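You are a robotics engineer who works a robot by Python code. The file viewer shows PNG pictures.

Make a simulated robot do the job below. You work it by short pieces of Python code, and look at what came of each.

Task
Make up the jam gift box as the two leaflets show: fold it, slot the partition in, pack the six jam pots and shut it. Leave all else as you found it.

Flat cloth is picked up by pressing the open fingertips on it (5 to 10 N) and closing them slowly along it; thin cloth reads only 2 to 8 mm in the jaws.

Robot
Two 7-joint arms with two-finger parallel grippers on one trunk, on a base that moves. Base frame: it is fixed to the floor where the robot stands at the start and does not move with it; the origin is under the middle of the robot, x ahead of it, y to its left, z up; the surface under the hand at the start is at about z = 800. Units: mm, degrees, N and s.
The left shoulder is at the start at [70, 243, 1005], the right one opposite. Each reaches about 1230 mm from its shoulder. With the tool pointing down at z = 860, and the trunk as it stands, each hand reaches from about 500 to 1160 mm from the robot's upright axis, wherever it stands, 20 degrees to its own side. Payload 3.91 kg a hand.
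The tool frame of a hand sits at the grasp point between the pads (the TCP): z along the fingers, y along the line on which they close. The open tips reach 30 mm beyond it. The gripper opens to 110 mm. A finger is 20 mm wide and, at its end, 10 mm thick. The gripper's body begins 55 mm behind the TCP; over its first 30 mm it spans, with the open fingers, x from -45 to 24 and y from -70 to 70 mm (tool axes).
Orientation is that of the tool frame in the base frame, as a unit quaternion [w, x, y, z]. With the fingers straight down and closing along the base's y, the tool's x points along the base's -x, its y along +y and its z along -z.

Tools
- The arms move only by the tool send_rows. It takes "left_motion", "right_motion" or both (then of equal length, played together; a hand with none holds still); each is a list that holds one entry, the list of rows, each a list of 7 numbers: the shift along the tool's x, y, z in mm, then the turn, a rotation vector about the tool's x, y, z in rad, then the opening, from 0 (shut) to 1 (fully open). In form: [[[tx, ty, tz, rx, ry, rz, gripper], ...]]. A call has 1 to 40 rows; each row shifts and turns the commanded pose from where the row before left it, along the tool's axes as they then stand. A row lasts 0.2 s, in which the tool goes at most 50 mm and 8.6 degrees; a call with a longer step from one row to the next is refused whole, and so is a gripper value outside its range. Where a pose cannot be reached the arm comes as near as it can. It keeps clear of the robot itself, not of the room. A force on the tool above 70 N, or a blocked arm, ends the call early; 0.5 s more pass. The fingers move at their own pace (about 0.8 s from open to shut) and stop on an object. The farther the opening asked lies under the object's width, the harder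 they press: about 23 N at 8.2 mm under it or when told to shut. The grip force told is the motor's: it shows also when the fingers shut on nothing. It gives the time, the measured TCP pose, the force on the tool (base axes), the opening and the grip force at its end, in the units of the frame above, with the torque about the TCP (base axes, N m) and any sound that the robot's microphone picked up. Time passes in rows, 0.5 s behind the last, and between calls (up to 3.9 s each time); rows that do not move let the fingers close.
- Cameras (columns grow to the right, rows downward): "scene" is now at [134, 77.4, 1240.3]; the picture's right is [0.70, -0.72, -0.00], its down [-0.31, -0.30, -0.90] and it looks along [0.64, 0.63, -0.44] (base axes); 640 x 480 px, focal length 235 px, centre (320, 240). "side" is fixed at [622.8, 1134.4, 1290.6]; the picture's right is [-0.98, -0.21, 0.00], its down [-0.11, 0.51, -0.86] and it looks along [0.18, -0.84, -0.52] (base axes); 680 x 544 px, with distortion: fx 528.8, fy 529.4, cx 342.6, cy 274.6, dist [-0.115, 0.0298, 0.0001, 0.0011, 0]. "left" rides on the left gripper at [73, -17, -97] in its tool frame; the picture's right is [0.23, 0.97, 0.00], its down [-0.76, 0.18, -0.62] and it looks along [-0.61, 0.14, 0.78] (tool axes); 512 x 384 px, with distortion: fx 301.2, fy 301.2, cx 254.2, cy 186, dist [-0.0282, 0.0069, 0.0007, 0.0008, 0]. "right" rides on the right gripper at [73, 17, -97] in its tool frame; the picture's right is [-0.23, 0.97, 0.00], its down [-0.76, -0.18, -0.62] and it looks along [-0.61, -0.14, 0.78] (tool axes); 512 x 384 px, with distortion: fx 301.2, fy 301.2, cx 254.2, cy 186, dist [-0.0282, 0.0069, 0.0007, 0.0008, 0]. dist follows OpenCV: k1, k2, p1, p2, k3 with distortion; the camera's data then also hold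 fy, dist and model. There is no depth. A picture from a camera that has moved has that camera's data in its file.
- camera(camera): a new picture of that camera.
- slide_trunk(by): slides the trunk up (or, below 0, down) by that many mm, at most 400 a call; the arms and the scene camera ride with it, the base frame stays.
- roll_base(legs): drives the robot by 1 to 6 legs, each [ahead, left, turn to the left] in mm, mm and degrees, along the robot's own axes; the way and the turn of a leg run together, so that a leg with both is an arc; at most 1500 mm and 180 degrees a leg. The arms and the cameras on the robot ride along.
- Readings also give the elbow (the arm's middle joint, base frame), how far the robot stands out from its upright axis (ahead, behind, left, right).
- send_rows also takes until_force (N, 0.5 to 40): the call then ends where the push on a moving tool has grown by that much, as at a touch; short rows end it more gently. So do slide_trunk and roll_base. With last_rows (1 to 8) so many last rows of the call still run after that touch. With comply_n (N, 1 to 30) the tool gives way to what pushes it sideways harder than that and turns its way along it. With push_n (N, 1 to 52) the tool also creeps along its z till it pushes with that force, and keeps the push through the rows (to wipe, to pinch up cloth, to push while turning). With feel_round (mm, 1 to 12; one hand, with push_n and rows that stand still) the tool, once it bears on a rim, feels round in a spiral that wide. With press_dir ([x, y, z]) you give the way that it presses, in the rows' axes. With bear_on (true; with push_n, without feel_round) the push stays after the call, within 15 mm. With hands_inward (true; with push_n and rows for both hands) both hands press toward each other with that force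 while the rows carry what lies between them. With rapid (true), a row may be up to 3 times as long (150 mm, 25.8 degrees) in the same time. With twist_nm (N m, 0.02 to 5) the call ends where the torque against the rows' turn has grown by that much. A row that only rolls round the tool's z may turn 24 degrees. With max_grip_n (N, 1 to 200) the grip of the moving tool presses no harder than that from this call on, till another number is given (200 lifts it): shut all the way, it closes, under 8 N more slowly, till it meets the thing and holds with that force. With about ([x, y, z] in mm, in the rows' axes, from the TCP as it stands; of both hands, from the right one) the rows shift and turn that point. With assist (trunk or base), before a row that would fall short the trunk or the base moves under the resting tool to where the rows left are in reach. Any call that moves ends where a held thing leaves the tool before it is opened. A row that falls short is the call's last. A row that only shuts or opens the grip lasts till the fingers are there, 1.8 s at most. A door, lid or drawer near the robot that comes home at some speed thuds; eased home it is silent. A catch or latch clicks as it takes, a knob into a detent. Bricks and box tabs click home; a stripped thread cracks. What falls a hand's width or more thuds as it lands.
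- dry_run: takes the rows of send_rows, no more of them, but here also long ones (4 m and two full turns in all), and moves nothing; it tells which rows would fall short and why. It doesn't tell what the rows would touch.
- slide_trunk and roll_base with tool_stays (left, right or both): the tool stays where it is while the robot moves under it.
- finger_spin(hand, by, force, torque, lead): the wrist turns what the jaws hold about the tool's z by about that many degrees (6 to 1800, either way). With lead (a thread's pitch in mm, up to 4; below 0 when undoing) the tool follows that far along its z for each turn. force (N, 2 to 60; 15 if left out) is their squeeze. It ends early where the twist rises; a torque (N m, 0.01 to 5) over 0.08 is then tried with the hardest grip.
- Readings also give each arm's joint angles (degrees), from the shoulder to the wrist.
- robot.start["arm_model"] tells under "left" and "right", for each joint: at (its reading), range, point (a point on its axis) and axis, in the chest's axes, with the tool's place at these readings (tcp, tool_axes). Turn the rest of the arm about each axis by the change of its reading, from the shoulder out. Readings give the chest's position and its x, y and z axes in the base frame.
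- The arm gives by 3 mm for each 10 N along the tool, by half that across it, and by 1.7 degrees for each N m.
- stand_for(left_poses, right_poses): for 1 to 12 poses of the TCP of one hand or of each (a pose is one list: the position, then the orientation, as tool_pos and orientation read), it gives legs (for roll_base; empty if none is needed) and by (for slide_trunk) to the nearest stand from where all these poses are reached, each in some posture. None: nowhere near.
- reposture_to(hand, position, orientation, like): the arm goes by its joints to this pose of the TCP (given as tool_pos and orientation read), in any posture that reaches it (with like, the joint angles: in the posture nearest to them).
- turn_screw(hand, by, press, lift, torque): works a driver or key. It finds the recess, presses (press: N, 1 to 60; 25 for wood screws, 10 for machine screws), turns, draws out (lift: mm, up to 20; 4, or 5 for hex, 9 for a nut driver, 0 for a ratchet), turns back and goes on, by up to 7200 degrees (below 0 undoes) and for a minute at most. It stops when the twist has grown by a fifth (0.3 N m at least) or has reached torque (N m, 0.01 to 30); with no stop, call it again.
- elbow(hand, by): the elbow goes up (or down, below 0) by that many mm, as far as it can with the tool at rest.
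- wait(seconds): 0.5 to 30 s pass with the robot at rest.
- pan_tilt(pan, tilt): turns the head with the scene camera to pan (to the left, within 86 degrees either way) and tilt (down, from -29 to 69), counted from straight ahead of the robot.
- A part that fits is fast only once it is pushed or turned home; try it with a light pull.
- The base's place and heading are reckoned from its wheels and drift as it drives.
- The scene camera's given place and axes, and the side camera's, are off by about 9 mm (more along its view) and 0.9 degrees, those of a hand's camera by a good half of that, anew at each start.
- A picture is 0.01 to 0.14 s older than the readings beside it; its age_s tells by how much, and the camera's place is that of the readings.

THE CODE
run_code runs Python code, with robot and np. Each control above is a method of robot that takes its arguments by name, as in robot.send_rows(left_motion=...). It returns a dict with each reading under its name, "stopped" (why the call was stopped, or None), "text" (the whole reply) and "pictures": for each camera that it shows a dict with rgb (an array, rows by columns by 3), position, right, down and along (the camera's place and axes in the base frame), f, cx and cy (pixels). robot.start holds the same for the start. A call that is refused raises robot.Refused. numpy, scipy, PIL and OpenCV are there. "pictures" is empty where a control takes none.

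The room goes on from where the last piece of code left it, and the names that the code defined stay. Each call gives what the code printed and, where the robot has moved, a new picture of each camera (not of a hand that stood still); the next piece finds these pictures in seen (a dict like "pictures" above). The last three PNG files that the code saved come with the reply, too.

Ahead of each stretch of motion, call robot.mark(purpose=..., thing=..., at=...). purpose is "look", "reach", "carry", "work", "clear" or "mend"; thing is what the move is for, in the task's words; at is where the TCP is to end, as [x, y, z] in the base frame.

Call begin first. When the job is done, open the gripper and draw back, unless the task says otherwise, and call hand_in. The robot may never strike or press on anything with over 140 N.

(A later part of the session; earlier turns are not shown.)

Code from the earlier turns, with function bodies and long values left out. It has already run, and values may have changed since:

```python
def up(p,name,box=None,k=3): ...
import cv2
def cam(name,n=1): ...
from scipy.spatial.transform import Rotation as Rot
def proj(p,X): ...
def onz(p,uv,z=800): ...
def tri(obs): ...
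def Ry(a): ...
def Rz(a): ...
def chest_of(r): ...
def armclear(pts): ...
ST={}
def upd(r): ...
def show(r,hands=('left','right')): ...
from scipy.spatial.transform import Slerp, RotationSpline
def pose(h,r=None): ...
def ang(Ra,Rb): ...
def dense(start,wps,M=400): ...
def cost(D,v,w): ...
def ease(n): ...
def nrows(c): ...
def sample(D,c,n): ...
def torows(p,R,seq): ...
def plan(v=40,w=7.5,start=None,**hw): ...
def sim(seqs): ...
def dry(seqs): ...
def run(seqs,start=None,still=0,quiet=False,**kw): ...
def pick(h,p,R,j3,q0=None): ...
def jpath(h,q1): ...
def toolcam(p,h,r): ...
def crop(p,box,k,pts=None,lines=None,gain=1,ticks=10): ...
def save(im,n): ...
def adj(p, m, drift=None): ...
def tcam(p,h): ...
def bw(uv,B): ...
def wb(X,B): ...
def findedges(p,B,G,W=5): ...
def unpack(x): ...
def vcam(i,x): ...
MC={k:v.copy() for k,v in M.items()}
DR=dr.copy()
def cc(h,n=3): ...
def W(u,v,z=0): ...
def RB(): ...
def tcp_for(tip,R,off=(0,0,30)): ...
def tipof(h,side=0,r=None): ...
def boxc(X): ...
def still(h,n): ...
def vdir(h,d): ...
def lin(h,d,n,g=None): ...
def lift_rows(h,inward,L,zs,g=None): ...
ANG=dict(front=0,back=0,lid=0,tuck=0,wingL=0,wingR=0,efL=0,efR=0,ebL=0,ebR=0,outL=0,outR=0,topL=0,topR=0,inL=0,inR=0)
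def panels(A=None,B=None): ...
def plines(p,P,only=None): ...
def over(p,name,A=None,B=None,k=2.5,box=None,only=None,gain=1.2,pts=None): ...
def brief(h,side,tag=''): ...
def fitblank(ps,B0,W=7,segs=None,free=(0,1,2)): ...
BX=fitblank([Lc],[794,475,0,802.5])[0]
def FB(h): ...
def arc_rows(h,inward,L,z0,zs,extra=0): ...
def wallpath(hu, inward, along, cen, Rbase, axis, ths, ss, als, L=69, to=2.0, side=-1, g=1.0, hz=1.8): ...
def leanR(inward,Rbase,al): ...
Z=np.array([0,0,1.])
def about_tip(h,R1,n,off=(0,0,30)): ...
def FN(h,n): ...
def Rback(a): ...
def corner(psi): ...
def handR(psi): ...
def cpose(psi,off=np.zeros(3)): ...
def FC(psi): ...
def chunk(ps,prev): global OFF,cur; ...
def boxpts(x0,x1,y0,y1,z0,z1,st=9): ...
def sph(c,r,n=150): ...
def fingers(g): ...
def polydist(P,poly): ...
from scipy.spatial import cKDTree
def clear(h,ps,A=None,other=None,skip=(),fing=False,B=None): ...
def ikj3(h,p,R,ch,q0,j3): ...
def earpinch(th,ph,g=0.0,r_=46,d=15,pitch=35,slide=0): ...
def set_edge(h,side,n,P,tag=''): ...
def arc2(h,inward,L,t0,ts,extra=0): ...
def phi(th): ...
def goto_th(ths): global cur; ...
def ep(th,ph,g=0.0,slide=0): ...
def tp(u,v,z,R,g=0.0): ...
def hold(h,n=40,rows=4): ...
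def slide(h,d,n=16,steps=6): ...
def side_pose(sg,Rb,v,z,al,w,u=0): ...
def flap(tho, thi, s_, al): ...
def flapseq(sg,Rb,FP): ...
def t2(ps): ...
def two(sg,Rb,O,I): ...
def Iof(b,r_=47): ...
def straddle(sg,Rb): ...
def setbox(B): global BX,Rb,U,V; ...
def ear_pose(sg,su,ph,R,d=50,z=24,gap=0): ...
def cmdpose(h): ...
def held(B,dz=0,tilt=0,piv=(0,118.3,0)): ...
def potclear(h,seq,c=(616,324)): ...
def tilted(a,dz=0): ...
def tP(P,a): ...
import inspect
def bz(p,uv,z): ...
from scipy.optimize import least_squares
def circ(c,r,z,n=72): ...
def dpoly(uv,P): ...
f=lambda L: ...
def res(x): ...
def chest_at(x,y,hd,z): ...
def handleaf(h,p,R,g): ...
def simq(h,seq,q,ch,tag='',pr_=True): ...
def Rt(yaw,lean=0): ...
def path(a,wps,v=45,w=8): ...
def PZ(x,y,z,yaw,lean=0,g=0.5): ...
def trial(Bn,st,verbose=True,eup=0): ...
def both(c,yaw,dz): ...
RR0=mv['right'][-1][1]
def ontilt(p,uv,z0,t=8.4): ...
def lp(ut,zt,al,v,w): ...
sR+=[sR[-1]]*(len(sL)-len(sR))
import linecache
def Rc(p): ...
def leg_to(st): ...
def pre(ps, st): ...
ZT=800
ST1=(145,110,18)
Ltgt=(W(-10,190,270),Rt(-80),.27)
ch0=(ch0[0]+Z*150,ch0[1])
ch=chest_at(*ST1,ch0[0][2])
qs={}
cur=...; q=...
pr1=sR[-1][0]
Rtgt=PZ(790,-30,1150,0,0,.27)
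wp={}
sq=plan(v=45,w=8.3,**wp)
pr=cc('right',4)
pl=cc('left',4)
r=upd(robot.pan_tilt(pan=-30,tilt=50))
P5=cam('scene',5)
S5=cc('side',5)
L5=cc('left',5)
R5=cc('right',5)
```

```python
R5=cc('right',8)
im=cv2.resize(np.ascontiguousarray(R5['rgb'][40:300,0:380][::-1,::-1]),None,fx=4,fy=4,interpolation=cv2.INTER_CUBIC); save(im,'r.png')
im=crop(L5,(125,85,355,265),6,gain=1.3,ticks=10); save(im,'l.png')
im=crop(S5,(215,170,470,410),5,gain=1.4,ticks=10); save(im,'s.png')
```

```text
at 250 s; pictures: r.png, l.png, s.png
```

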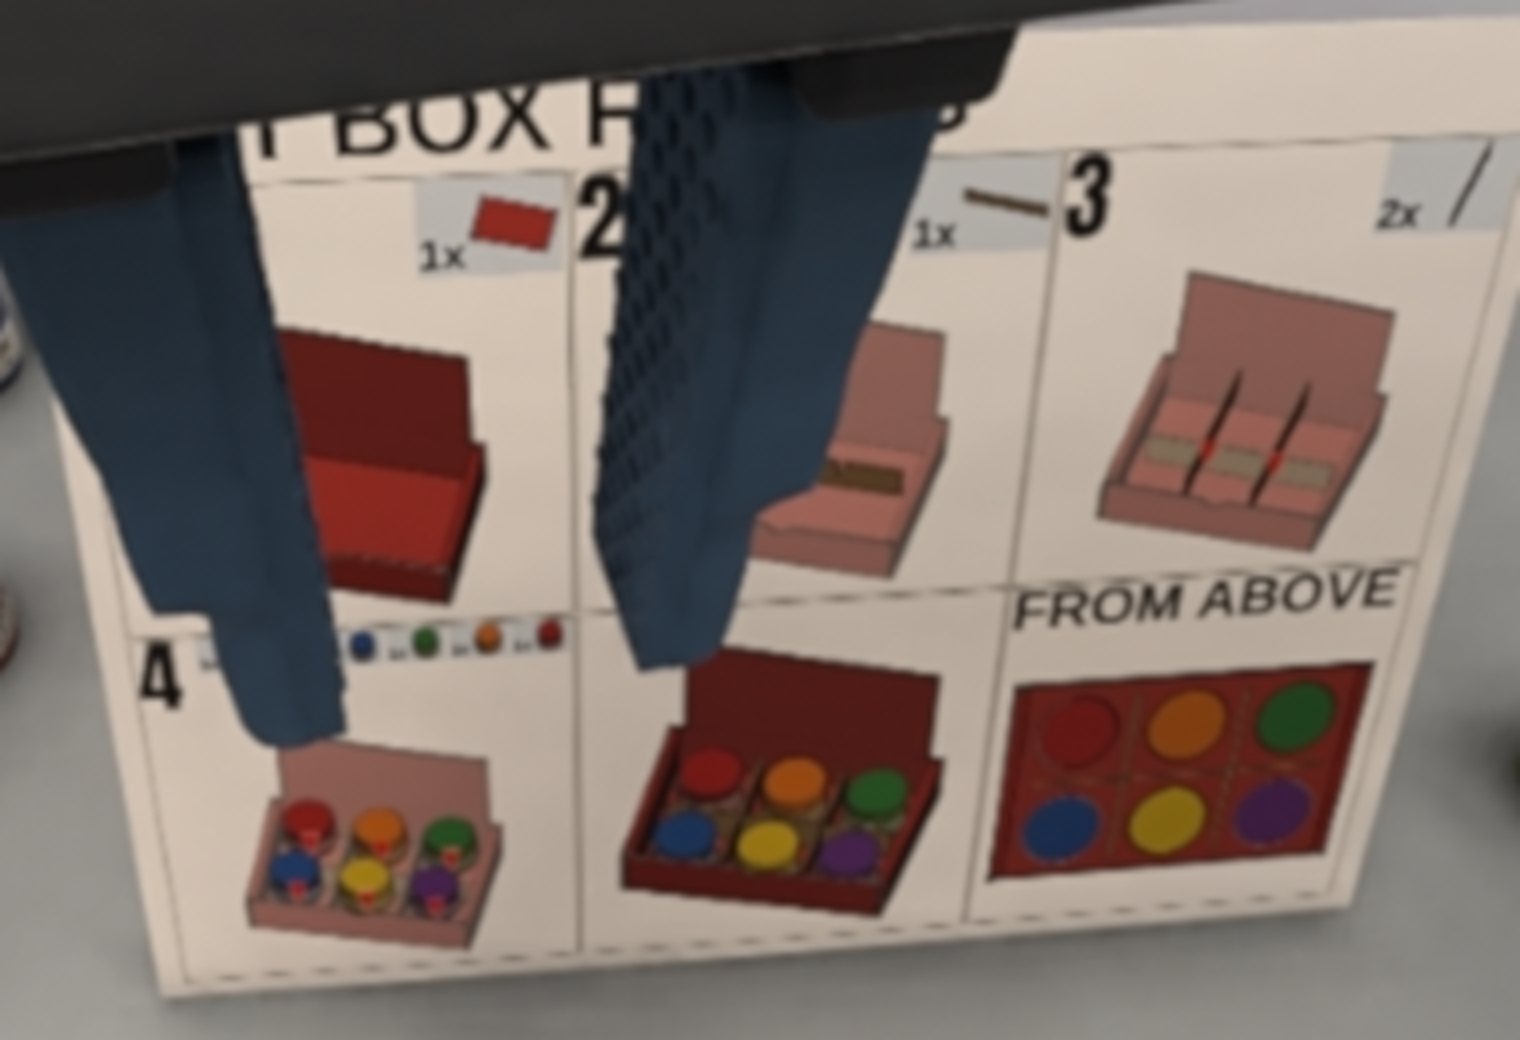

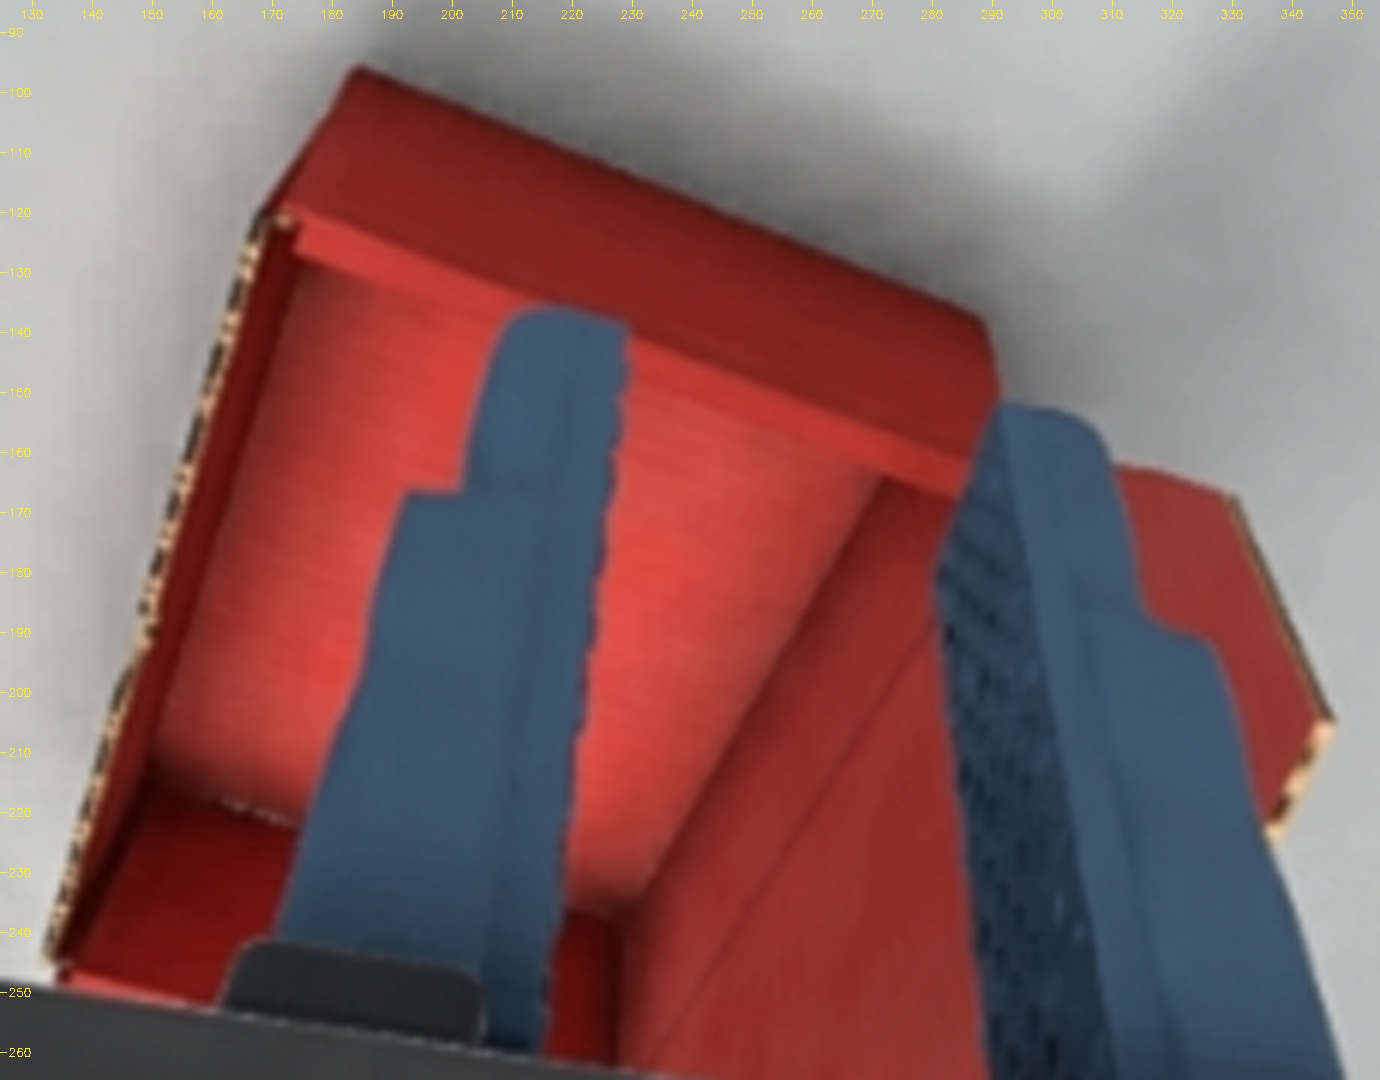

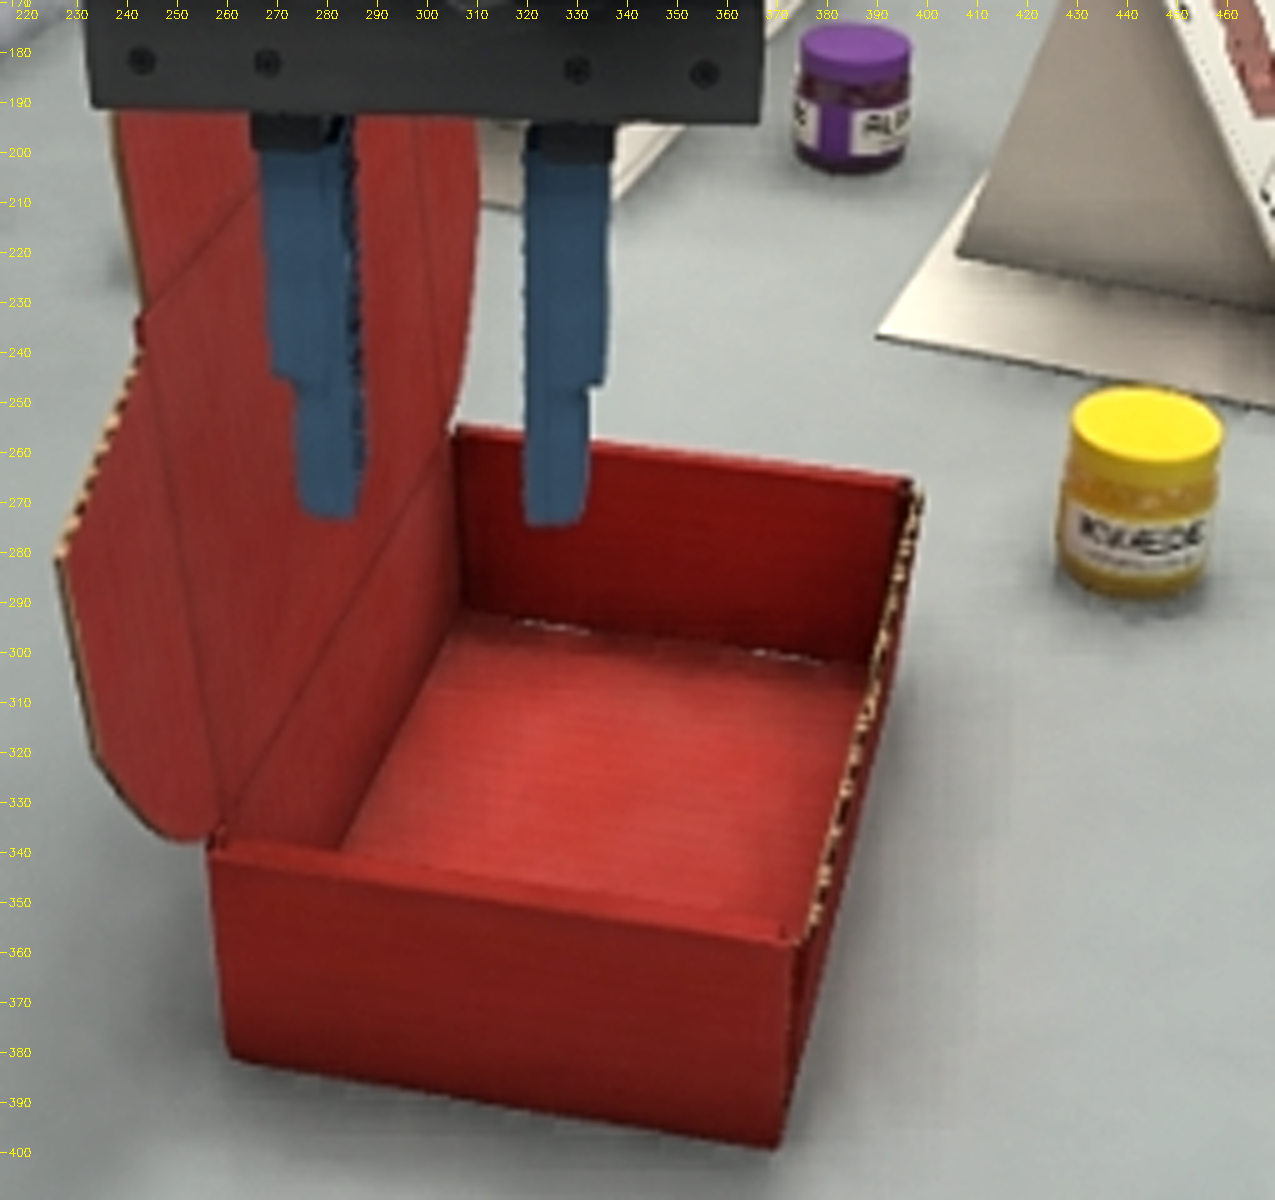

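```python
def WB(B,P): return np.array([B[0],B[1],ZT])+np.array(P,float)@Rz(B[2]).T
def fitbox(obs,B0=None,dz=False):
    def f_(x): return np.concatenate([(proj(p,WB(x,[a for a,b in L])+(Z*x[3] if dz else 0))-np.array([b for a,b in L])).ravel() for p,L in obs])
    s=least_squares(f_,list((BX if B0 is None else B0)[:3])+([0] if dz else [])); print('fit',np.round(s.x,2).tolist(),'res',np.round(s.fun,1).tolist()); return s.x
oL=[((-74.5,118.3,.5),(184.2,95.7)),((74.5,118.3,.5),(288.8,137.5)),((-74.5,118,72),(171.5,118.5)),((-73,-109.3,3),(150,215.5)),((73,-109.3,3),(228,238.5))]
oS=[((74.5,118.3,0),(260.6,381.5)),((-74.5,118.3,0),(370.5,399.5)),((74.5,118.3,72),(256,341)),((-74.5,118.3,72),(372.5,358.5)),((70,-109.3,72),(306.5,257)),((-70,-109.3,72),(394.5,267.5)),((73,-109.3,3),(307,292))]
bL=fitbox([(L5,oL)]); fitbox([(L5,oL)],dz=True); bS=fitbox([(S5,oS)]); fitbox([(S5,oS)],dz=True)
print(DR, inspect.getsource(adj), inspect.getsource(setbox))
def wingres(x,p,B,uvs):
    P=panels({'back':x[0],'lid':x[1],'wingL':x[2],'front':89},B)['wingL']; return (proj(p,P[[4,5]])-uvs).ravel()
s=least_squares(lambda x:np.r_[wingres([89,x[0],x[1]],L5,bL,[(330.5,166.5),(346.5,204.5)]),wingres([89,x[0],x[1]],S5,bS,[(233.5,321),(226,281)])],[-8,0]); print(s.x,s.fun)
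for nm,uv,z in [('red',(805/2,305/2),857),('blue',(795/2,450/2),857)]: print(nm,onz(R5,uv,z))
print('purple',onz(R5,(494/2,-6/2),857))
for nm,uv in [('yellow',(443.9,254.3)),('purple',(385.6,178.3)),('blue',(184,192)),('green',(388.5,127.5))]: print(nm,'side',onz(S5,uv,857))
print('rear leaf bottom',onz(R5,(680/2,101/2),801),onz(R5,(86/2,146/2),801))
```

```text
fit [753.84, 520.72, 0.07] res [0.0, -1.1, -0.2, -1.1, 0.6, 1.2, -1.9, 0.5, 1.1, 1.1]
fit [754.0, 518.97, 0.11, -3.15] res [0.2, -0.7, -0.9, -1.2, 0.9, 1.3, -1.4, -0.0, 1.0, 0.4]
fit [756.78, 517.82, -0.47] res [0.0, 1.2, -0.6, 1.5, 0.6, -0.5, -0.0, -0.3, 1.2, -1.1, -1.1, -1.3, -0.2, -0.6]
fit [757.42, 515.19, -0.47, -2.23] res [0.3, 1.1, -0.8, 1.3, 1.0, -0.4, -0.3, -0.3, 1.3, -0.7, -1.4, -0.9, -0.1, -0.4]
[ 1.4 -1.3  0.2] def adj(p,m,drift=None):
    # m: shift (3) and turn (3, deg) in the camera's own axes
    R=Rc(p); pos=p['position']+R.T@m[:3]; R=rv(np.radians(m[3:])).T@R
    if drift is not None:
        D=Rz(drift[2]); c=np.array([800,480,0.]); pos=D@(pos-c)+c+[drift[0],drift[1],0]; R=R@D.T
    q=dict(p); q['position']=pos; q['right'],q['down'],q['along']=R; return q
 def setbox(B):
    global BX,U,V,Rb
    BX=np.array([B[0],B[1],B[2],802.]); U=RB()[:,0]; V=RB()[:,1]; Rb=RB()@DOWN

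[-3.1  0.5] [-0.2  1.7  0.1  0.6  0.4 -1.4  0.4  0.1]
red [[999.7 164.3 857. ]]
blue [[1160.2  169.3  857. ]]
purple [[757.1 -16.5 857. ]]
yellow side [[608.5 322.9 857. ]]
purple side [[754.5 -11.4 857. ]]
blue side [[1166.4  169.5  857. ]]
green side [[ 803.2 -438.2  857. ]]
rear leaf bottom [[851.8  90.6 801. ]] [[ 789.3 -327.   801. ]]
at 250 s; pictures: none, as the robot has not moved
```

```python
setbox([754,520,0]); ANG.update(back=89,lid=-3,front=89); DR=np.array([-1.5,1.3,0.6])
P5=cam('scene',8)
save(crop(P5,(260,180,470,360),6,gain=1.1,ticks=10),'sc.png'); save(crop(P5,(120,230,280,350),6,gain=1.2,ticks=10),'a.png')
```

```text
at 250 s; pictures: sc.png, a.png
```

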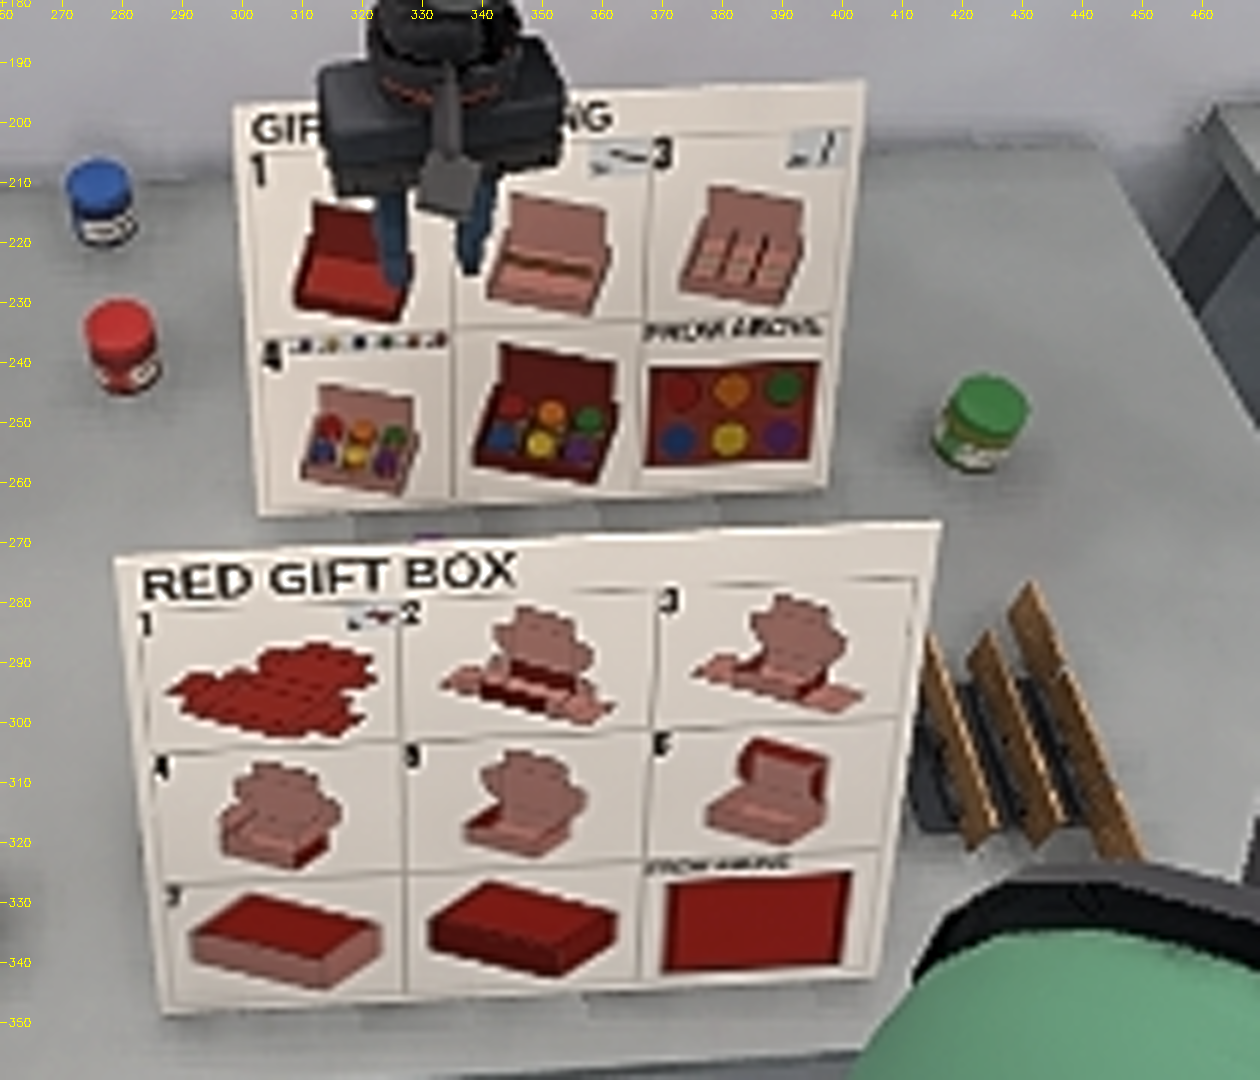

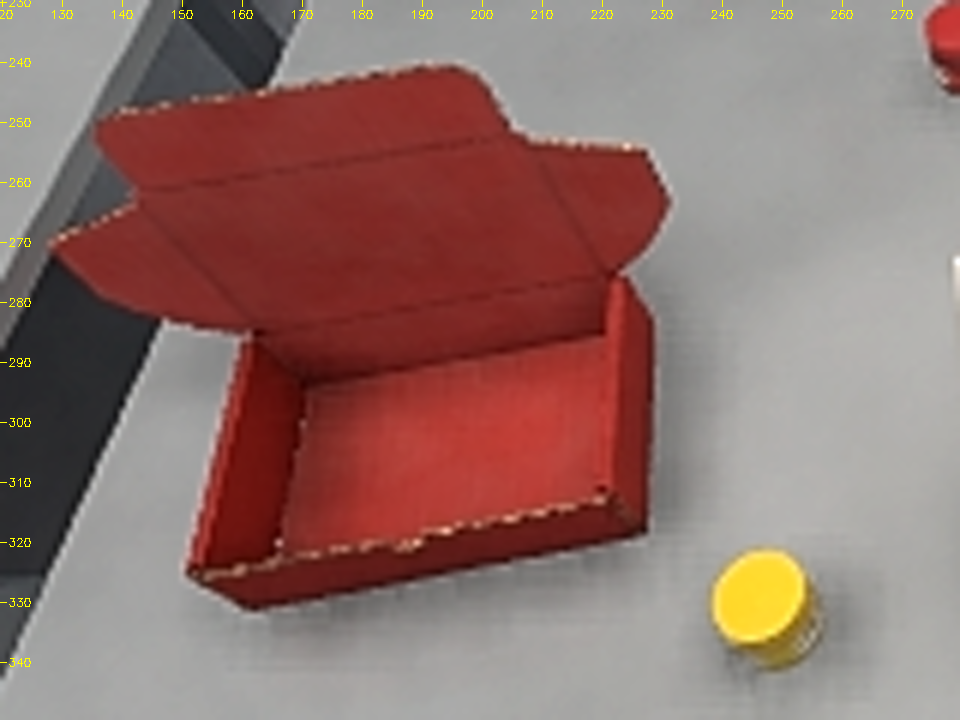

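```python
pts=[(W(-76,118,0),(161.3,331.3)),(W(-76,-118,0),(227.6,318.3)),(W(74.5,-118,0),(228.5,283)),(W(-76,118,71),(151,325.5)),(W(73,109.3,3),(170.3,293.5)),(W(74.5,-118,72),(224,276)),
 ([606,326,857],(246.4,328.8)),([1000,164,857],(279.6,234.2)),([1161,169,857],(276,210.2)),([851.8,90.6,801],(302.7,265.7)),([789.3,-327,801],(397.3,260.7))]
X_=np.array([a for a,b in pts],float); uv_=np.array([b for a,b in pts])
s=least_squares(lambda m:np.r_[(proj(adj(P5,m),X_)-uv_).ravel(),m[:3]/9*.4,m[3:]/.9*.4],np.zeros(6)); print(s.x,np.round(s.fun[:-6],1).tolist()); MC['scene']=s.x
P5c=adj(P5,s.x)
o=lambda uv,z:np.round(onz(P5c,uv,z)[0]).tolist()
print('green',o((424.3,247.3),857))
print('front leaf',o((286.8,349),801),o((405,342.7),801),o((278.8,272.5),1065),o((416.5,266.5),1065))
print('rear leaf top',o((298.6,196.8),1066),o((404,193),1066))
print('long far top',o((431.7,277),860),'pt',o((450,322),860),'far bottom',o((428,283.5),803))
print('mid',o((424.3,284.8),860),o((437,316.8),860),'bottom near',o((432,320.8),803))
print('first',o((414.5,285.5),860),o((426.3,317.5),860),'bottom near',o((421.5,321.5),803))
```

```text
[-11.6 -10.9   8.5  -1.4   0.2   0.2] [0.1, 0.6, 0.7, 0.3, 0.7, 0.4, -0.6, -0.1, 0.4, 0.4, -0.2, -1.3, -0.9, -0.3, 0.8, 0.3, -0.1, -0.1, -0.4, -0.2, -0.3, 0.1]
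green [799.0, -444.0, 857.0]
front leaf [525.0, 199.0, 801.0] [459.0, -214.0, 801.0] [676.0, 177.0, 1065.0] [610.0, -239.0, 1065.0]
rear leaf top [998.0, 67.0, 1066.0] [935.0, -346.0, 1066.0]
long far top [656.0, -400.0, 860.0] pt [479.0, -374.0, 860.0] far bottom [656.0, -407.0, 803.0]
mid [631.0, -355.0, 860.0] [506.0, -339.0, 860.0] bottom near [510.0, -346.0, 803.0]
first [636.0, -316.0, 860.0] [511.0, -301.0, 860.0] bottom near [516.0, -306.0, 803.0]
at 250 s; pictures: none, as the robot has not moved
```

```python
def leafpts2():
    out=[]
    for TL,TR,BL,BR in [([676,177,1065],[610,-239,1065],[525,199,800],[459,-214,800]),([998,67,1066],[935,-346,1066],[852,91,800],[789,-327,800])]:
        TL,TR,BL,BR=map(np.array,(TL,TR,BL,BR)); fb=np.array([30,-5,-265])
        for a in np.linspace(0,1,36):
            for b in np.linspace(0,1,22):
                out.append((1-b)*((1-a)*TL+a*TR)+b*((1-a)*BL+a*BR))
                if b>0: out.append((1-a)*TL+a*TR+b*fb)
    return np.array(out)
LEAF=leafpts2(); LT=cKDTree(LEAF)
def simh(sq):
    for h in sq: simq(h,sq[h],ST[h+'_joint angles'],chest_of(ST))
sq=plan(v=45,right=[PZ(700,-250,1150,-5,0,.27),PZ(625,-350,1105,-8.5,0,.27),PZ(598,-380,1000,-8.5,0,.27)]); simh(sq)
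robot.mark(purpose='reach',thing='long partition strip',at=[616.,-396.,865.])
r=run(sq)
R6=cc('right',6); up(R6,'r.png',(100,0,420,280),4)
```

```text
right            n=15 q [101, 119, -137, 129, -119, 66, -135] elb [218, -620, 1410] arm 134 hand 73 lim 8 err 0.0
t 254.2 stopped: None
  left p [736.7, 728.2, 1070.4] z [0.004, 0.002, -1.0] y [0.983, 0.183, 0.004] F [0.3, 0.1, 0.8] M [-0.02, 0.0, 0.02] open 30.5 g 0.0
     q [94.8, 55.8, -120.0, 99.9, 87.7, -63.5, -53.6] elb [310.5, 887.1, 1485.8] leafclear 529
  right p [598.0, -381.5, 999.6] z [-0.002, 0.004, -1.0] y [0.144, 0.99, 0.004] F [-0.1, -0.1, -0.1] M [0.01, -0.02, 0.02] open 29.9 g 0.0
     q [89.7, 115.2, -129.3, 128.9, -117.2, 59.9, -132.5] elb [241.2, -625.8, 1457.9] leafclear 139
  >> right joints allow a turn about the tool's z of: [330.0, -40.0]
   miss right [ 0.  -1.5 -0.4] 0.35
at 254 s; pictures: scene, right, side, r.png
```

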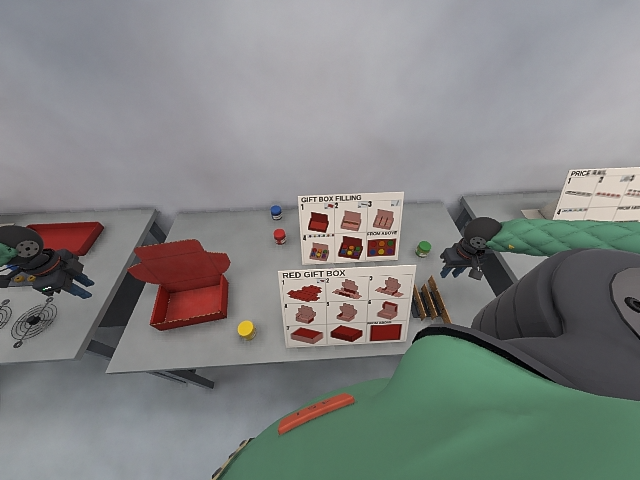

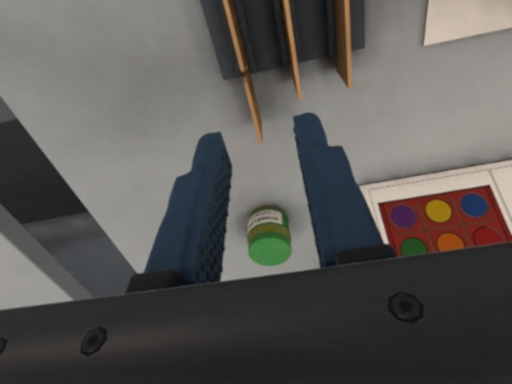

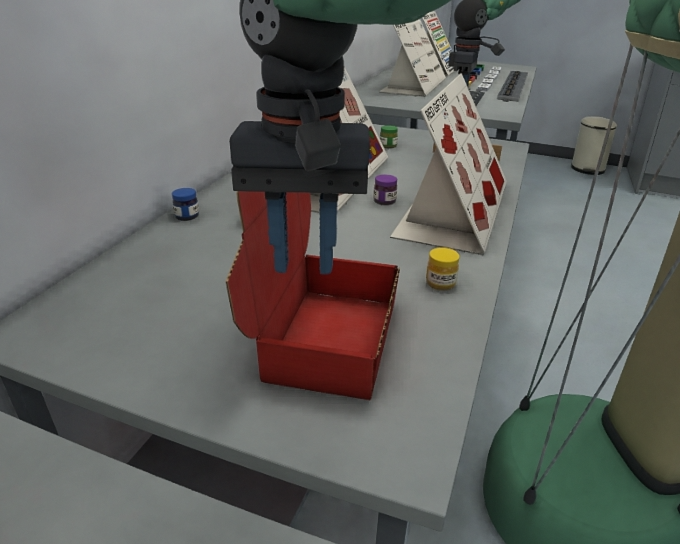

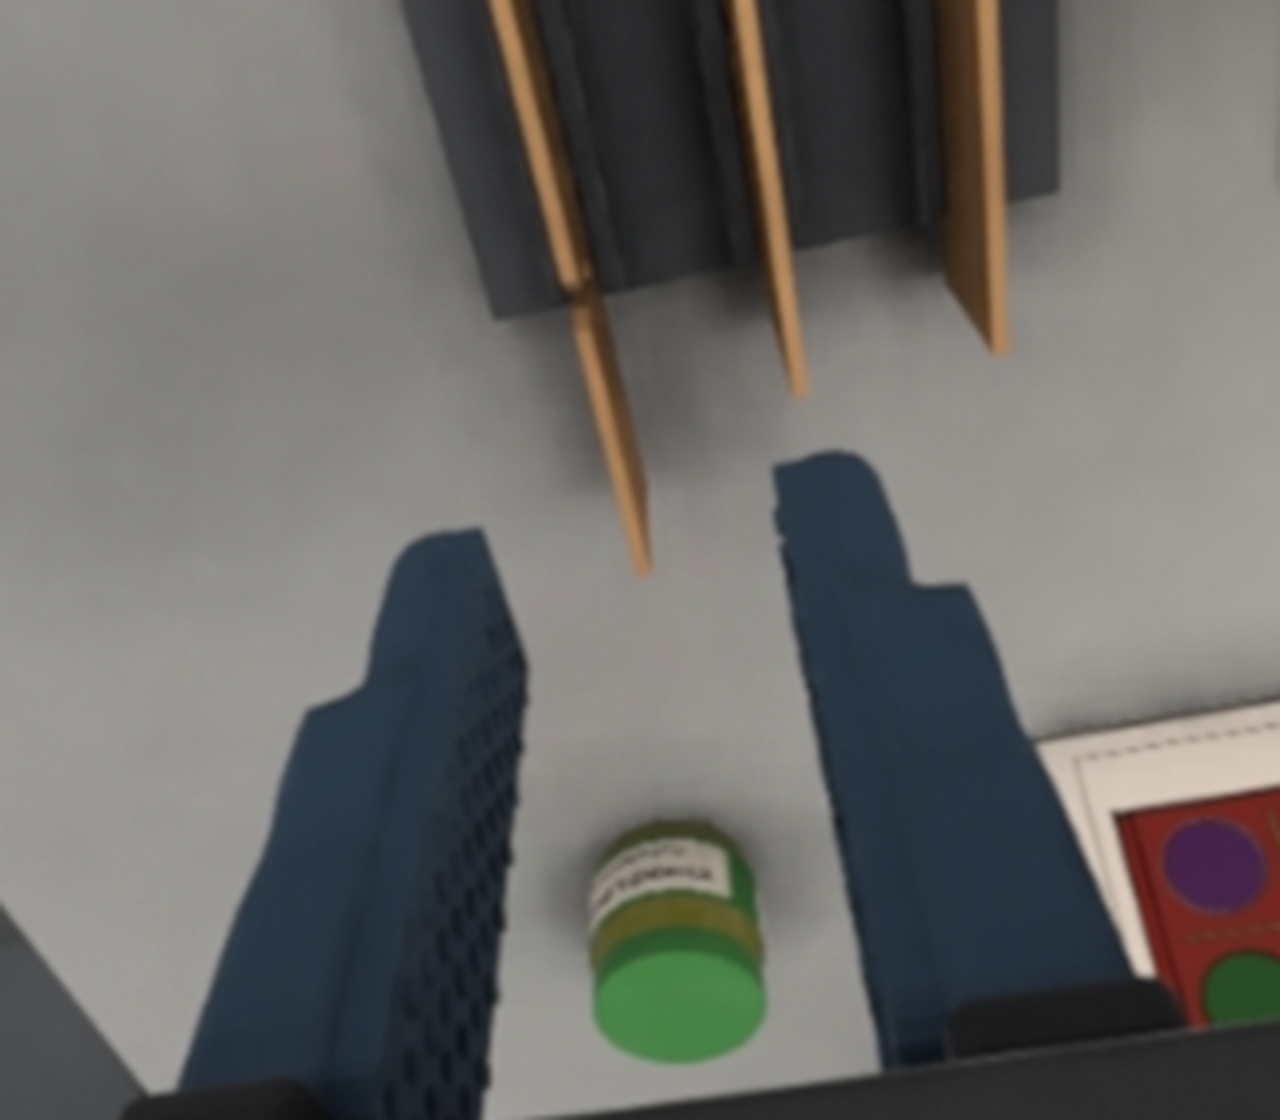

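```python
save(crop(R6,(205,0,375,155),8,gain=1.2,ticks=10),'r.png')
f4=lambda x,y:(100+(x+.5)/4-.5,(y+.5)/4-.5)
for nm,a,b in [('long',f4(645,577),(431.7,277)),('mid',f4(801,398),(424.3,284.8)),('first',f4(1002,353),(414.5,285.5))]:
    print(nm,tri([R6,P5c],[a,b]) if False else '', [np.round(onz(R6,a,z)[0],1).tolist() for z in(850,855,860,865)])
print('first bottom',[np.round(onz(R6,f4(946,272),z)[0],1).tolist() for z in(800,803,806)],'long bottom',[np.round(onz(R6,f4(648,482),z)[0],1).tolist() for z in(800,803,806)])
print('green',onz(R6,f4(680,1003),857), onz(R6,f4(593,1003),857),onz(R6,f4(767,998),857))
```

```text
long  [[664.9, -405.2, 850.0], [662.1, -404.3, 855.0], [659.3, -403.3, 860.0], [656.5, -402.3, 865.0]]
mid  [[637.3, -361.1, 850.0], [635.1, -361.1, 855.0], [632.9, -361.1, 860.0], [630.7, -361.1, 865.0]]
first  [[642.7, -321.4, 850.0], [640.4, -322.3, 855.0], [638.1, -323.1, 860.0], [635.8, -323.9, 865.0]]
first bottom [[642.2, -321.7, 800.0], [641.0, -322.1, 803.0], [639.9, -322.5, 806.0]] long bottom [[666.8, -404.3, 800.0], [665.4, -403.8, 803.0], [664.0, -403.3, 806.0]]
green [[ 797.9 -444.6  857. ]] [[ 788.7 -468.2  857. ]] [[ 805.  -420.4  857. ]]
at 254 s; pictures: r.png
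```

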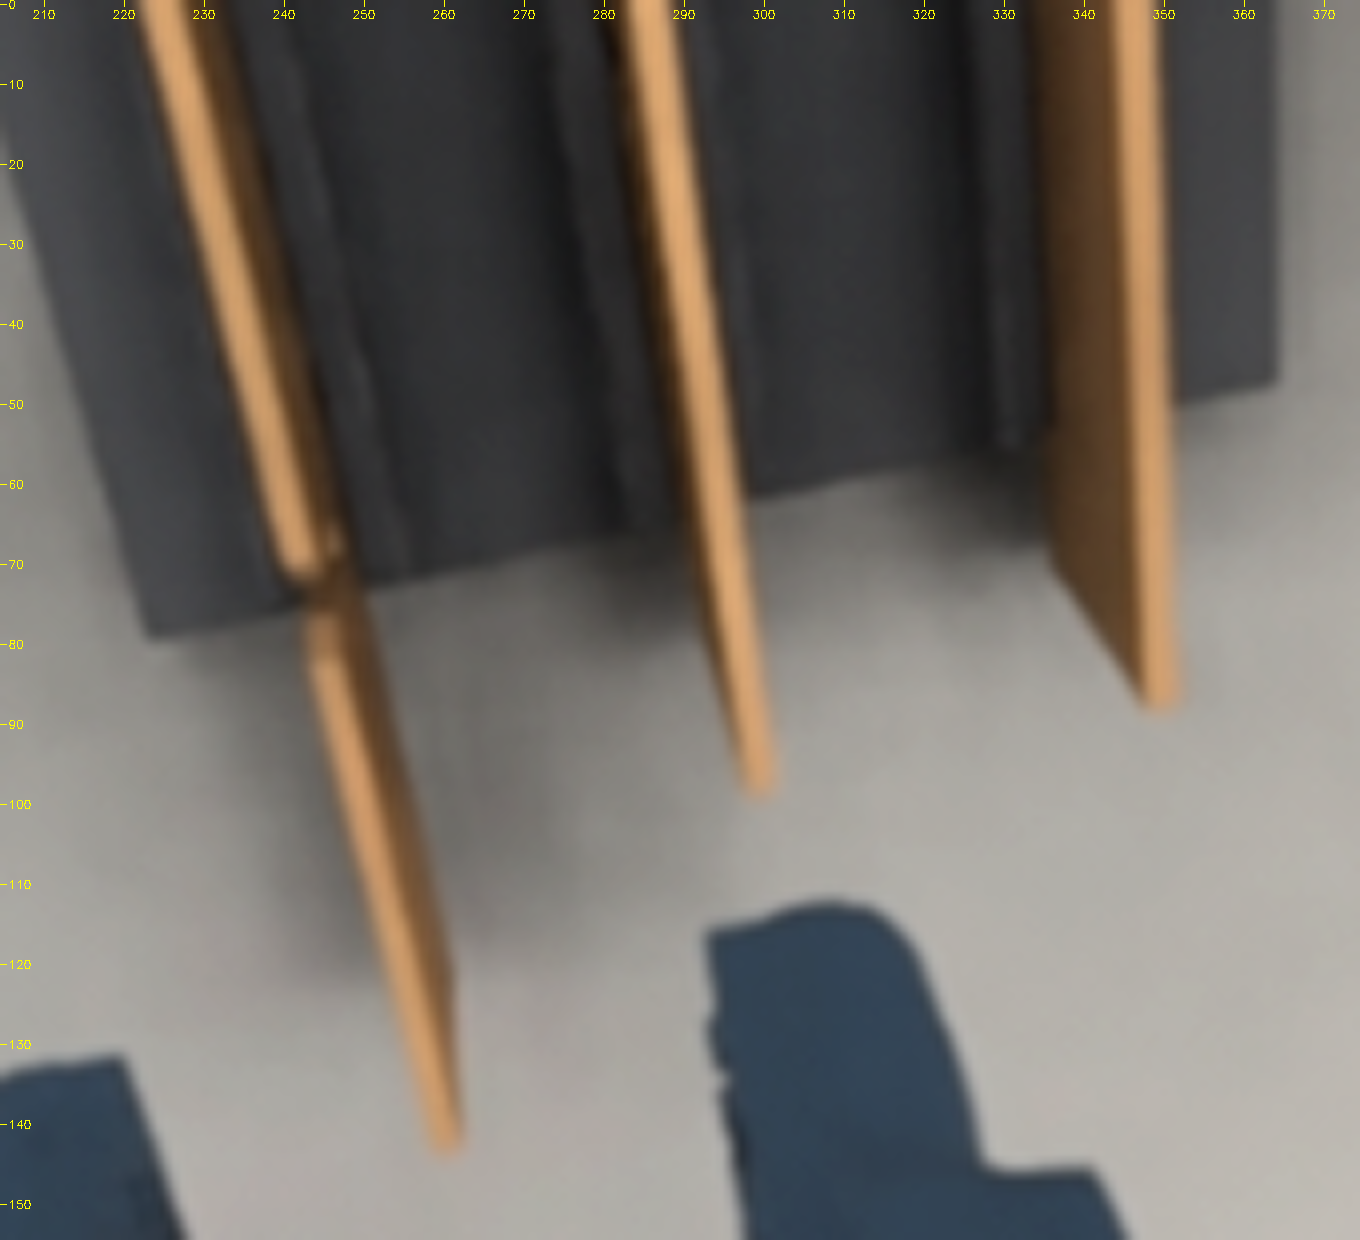

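```python
oz=lambda p,uv,z:np.round(onz(p,uv,z)[0],1)
for z in (852,):
    A=[oz(R6,uv,z) for uv in [(225,0),(241.7,70),(245.2,82),(260.5,143.5)]]; print('long',A,np.degrees(np.arctan2(*(A[3]-A[0])[1::-1])))
    m0,m1=oz(R6,(242,71.5),z),oz(R6,(245,81),z); print('mouth',m0,m1,np.linalg.norm(m1-m0),'slot->end',np.linalg.norm((m0+m1)/2-A[3]))
    for nm,uvs in [('mid',[(285.8,0),(299.6,99)]),('first',[(346.6,0),(349.7,88)])]:
        A=[oz(R6,uv,z) for uv in uvs]; print(nm,A,np.degrees(np.arctan2(*(A[1]-A[0])[1::-1])))
    print('thick',np.linalg.norm(oz(R6,(227.3,20),z)-oz(R6,(232,19),z)))
print([oz(R6,(246.3,67),z) for z in(820,825,830)])
print('scene: mid',oz(P5c,(424.3,284.8),852),oz(P5c,(437,316.8),852),'first',oz(P5c,(414.5,285.5),852),oz(P5c,(426.3,317.5),852))
```

```text
long [array([ 551.7, -388.1,  852. ]), array([ 598.2, -395.6,  852. ]), array([ 607.6, -396.7,  852. ]), array([ 663.3, -405. ,  852. ])] -8.611085570669673
mouth [ 599.3 -395.8  852. ] [ 606.8 -396.5  852. ] 7.5325958341065915 slot->end 60.896510573266845
mid [array([ 566.5, -350.5,  852. ]), array([ 636.2, -361.3,  852. ])] -8.807923346226247
first [array([ 581.1, -312.8,  852. ]), array([ 641.8, -322.1,  852. ])] -8.710693788991863
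thick 3.3541019662496794
[array([ 606.1, -395.9,  820. ]), array([ 604.8, -395.2,  825. ]), array([ 603.4, -394.5,  830. ])]
scene: mid [ 634.  -359.7  852. ] [ 507.8 -343.6  852. ] first [ 639.2 -320.7  852. ] [ 513.4 -304.8  852. ]
at 254 s; pictures: none, as the robot has not moved
```

```python
gl=PZ(630.7,-400,857,-8.7,0,.22)
sq=plan(v=40,right=[PZ(629,-399.5,900,-8.7,0,.22),gl]); simh(sq)
r=run(sq)
R7=cc('right',5)
p_,R_=pose('right')
save(crop(R7,(130,0,400,290),4,gain=1.2,ticks=10,lines=[proj(R7,np.array([p_+R_@np.array([x,0,5]) for x in(-33,0,40,80)]))]),'r.png')
```

```text
right            n=6 q [87, 96, -145, 113, -122, 40, -120] elb [416, -615, 1445] arm 107 hand 77 lim 2 err 0.0
t 255.9 stopped: None
  left p [736.8, 727.8, 1072.1] z [0.007, 0.005, -1.0] y [0.983, 0.183, 0.007] F [-0.7, 0.1, -0.4] M [-0.01, -0.03, 0.03] open 30.5 g 0.1
     q [92.9, 56.0, -118.7, 99.6, 86.5, -63.4, -53.5] elb [307.1, 888.7, 1488.7] leafclear 532
  right p [633.5, -402.6, 858.8] z [-0.002, -0.006, -1.0] y [0.154, 0.988, -0.006] F [0.9, -0.1, -0.3] M [0.0, -0.03, -0.03] open 24.0 g 0.1
     q [78.6, 94.1, -138.5, 112.3, -122.8, 36.4, -118.0] elb [432.5, -607.0, 1467.0] leafclear 111
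  >> right joints allow a turn about the tool's z of: [290.0, -50.0]
   miss right [ 2.8 -2.6  1.8] 0.39
at 256 s; pictures: scene, right, side, r.png
```

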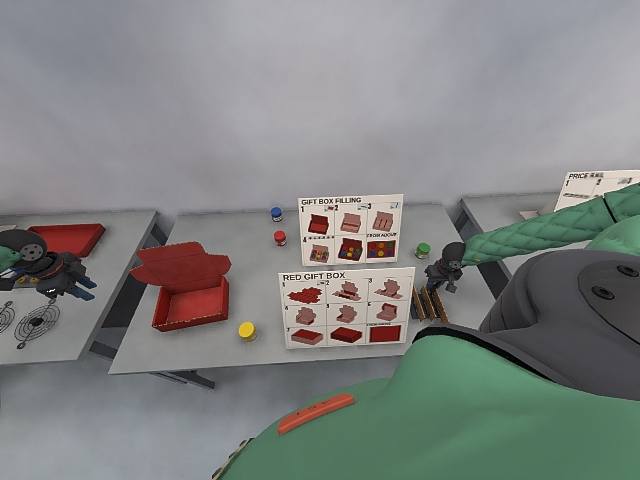

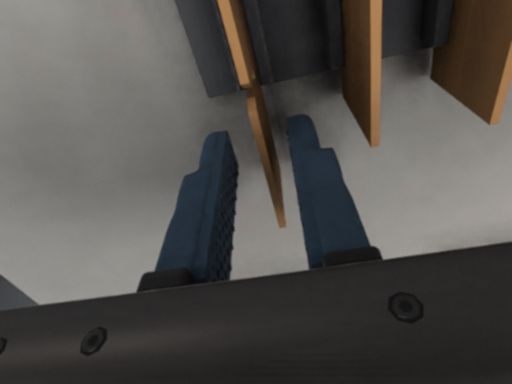

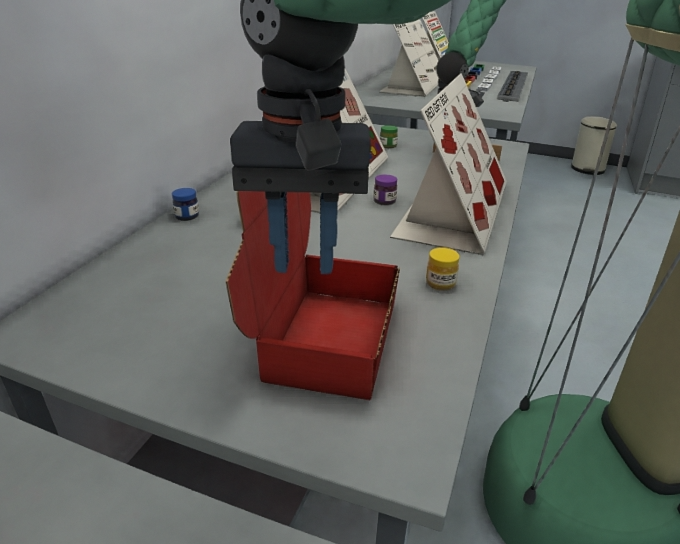

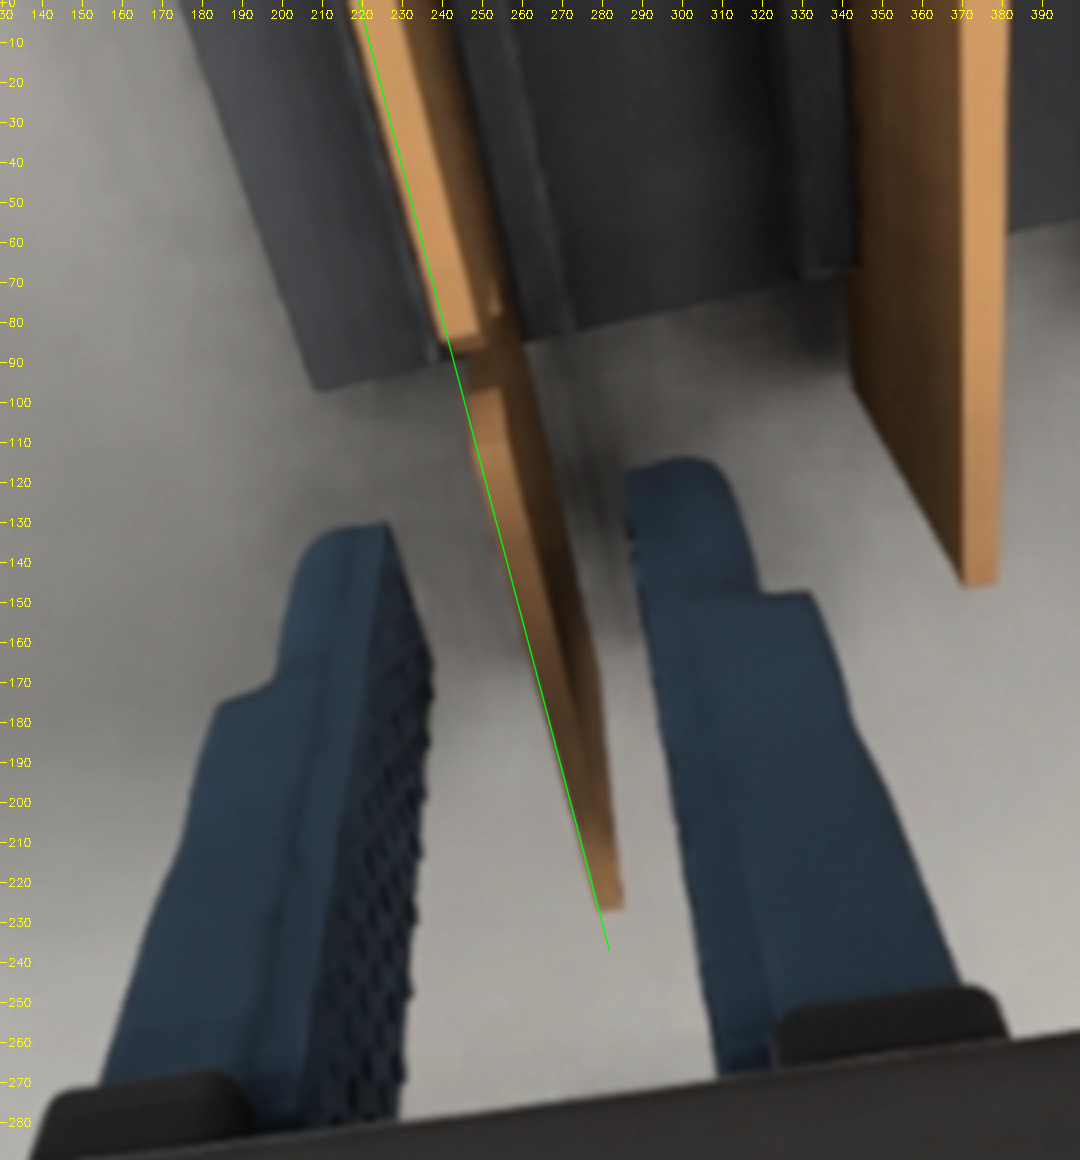

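```python
R7b=cc('right',5); print(R7b['position'],R7['position'])
print(tri([(R6,(260.5,143.5)),(R7,(282,226.5))]), tri([(R6,(299.6,99)),(R7,(374.8,146))]))
print(tri([(R6,(242,71.3)),(R7,(244.5,84))]), tri([(R6,(245,81)),(R7,(251.5,110))]), tri([(R6,(244.5,76)),(R7,(250.5,97))]),tri([(R6,(246.3,67.5)),(R7,(253,77))]))
print(tri([(R6,(292,76)),(R7,(342.5,96))]),tri([(R6,(261.5,120)),(R7,(279,166))]))
save(crop(R7b,(130,0,400,290),4,gain=1.2,ticks=10),'r.png')
```

```text
[ 568.5 -380.5  942.6] [ 568.5 -380.5  942.6]
(array([ 665.1, -406.3,  848.6]), [array([-0.7,  0.1]), array([ 1.3, -0.3])]) (array([ 638.8, -361.5,  846.6]), [array([-0.2,  0.3]), array([ 0.5, -0.6])])
(array([ 603.1, -398.6,  836.9]), [array([-0.7, -0. ]), array([1.5, 0.1])]) (array([ 606.2, -396.9,  853.4]), [array([-0.8,  0.1]), array([ 1.8, -0.2])]) (array([ 604.3, -396.6,  847.5]), [array([-0.7,  0.1]), array([ 1.6, -0.2])]) (array([ 602. , -394.6,  836.3]), [array([-1. ,  0.3]), array([ 2.2, -0.7])])
(array([ 633.6, -363. ,  807. ]), [array([-0.8,  1.7]), array([ 1.8, -3.3])]) (array([ 666.6, -405.2,  799.8]), [array([-0.8,  0.2]), array([ 1.3, -0.4])])
at 256 s; pictures: r.png
```

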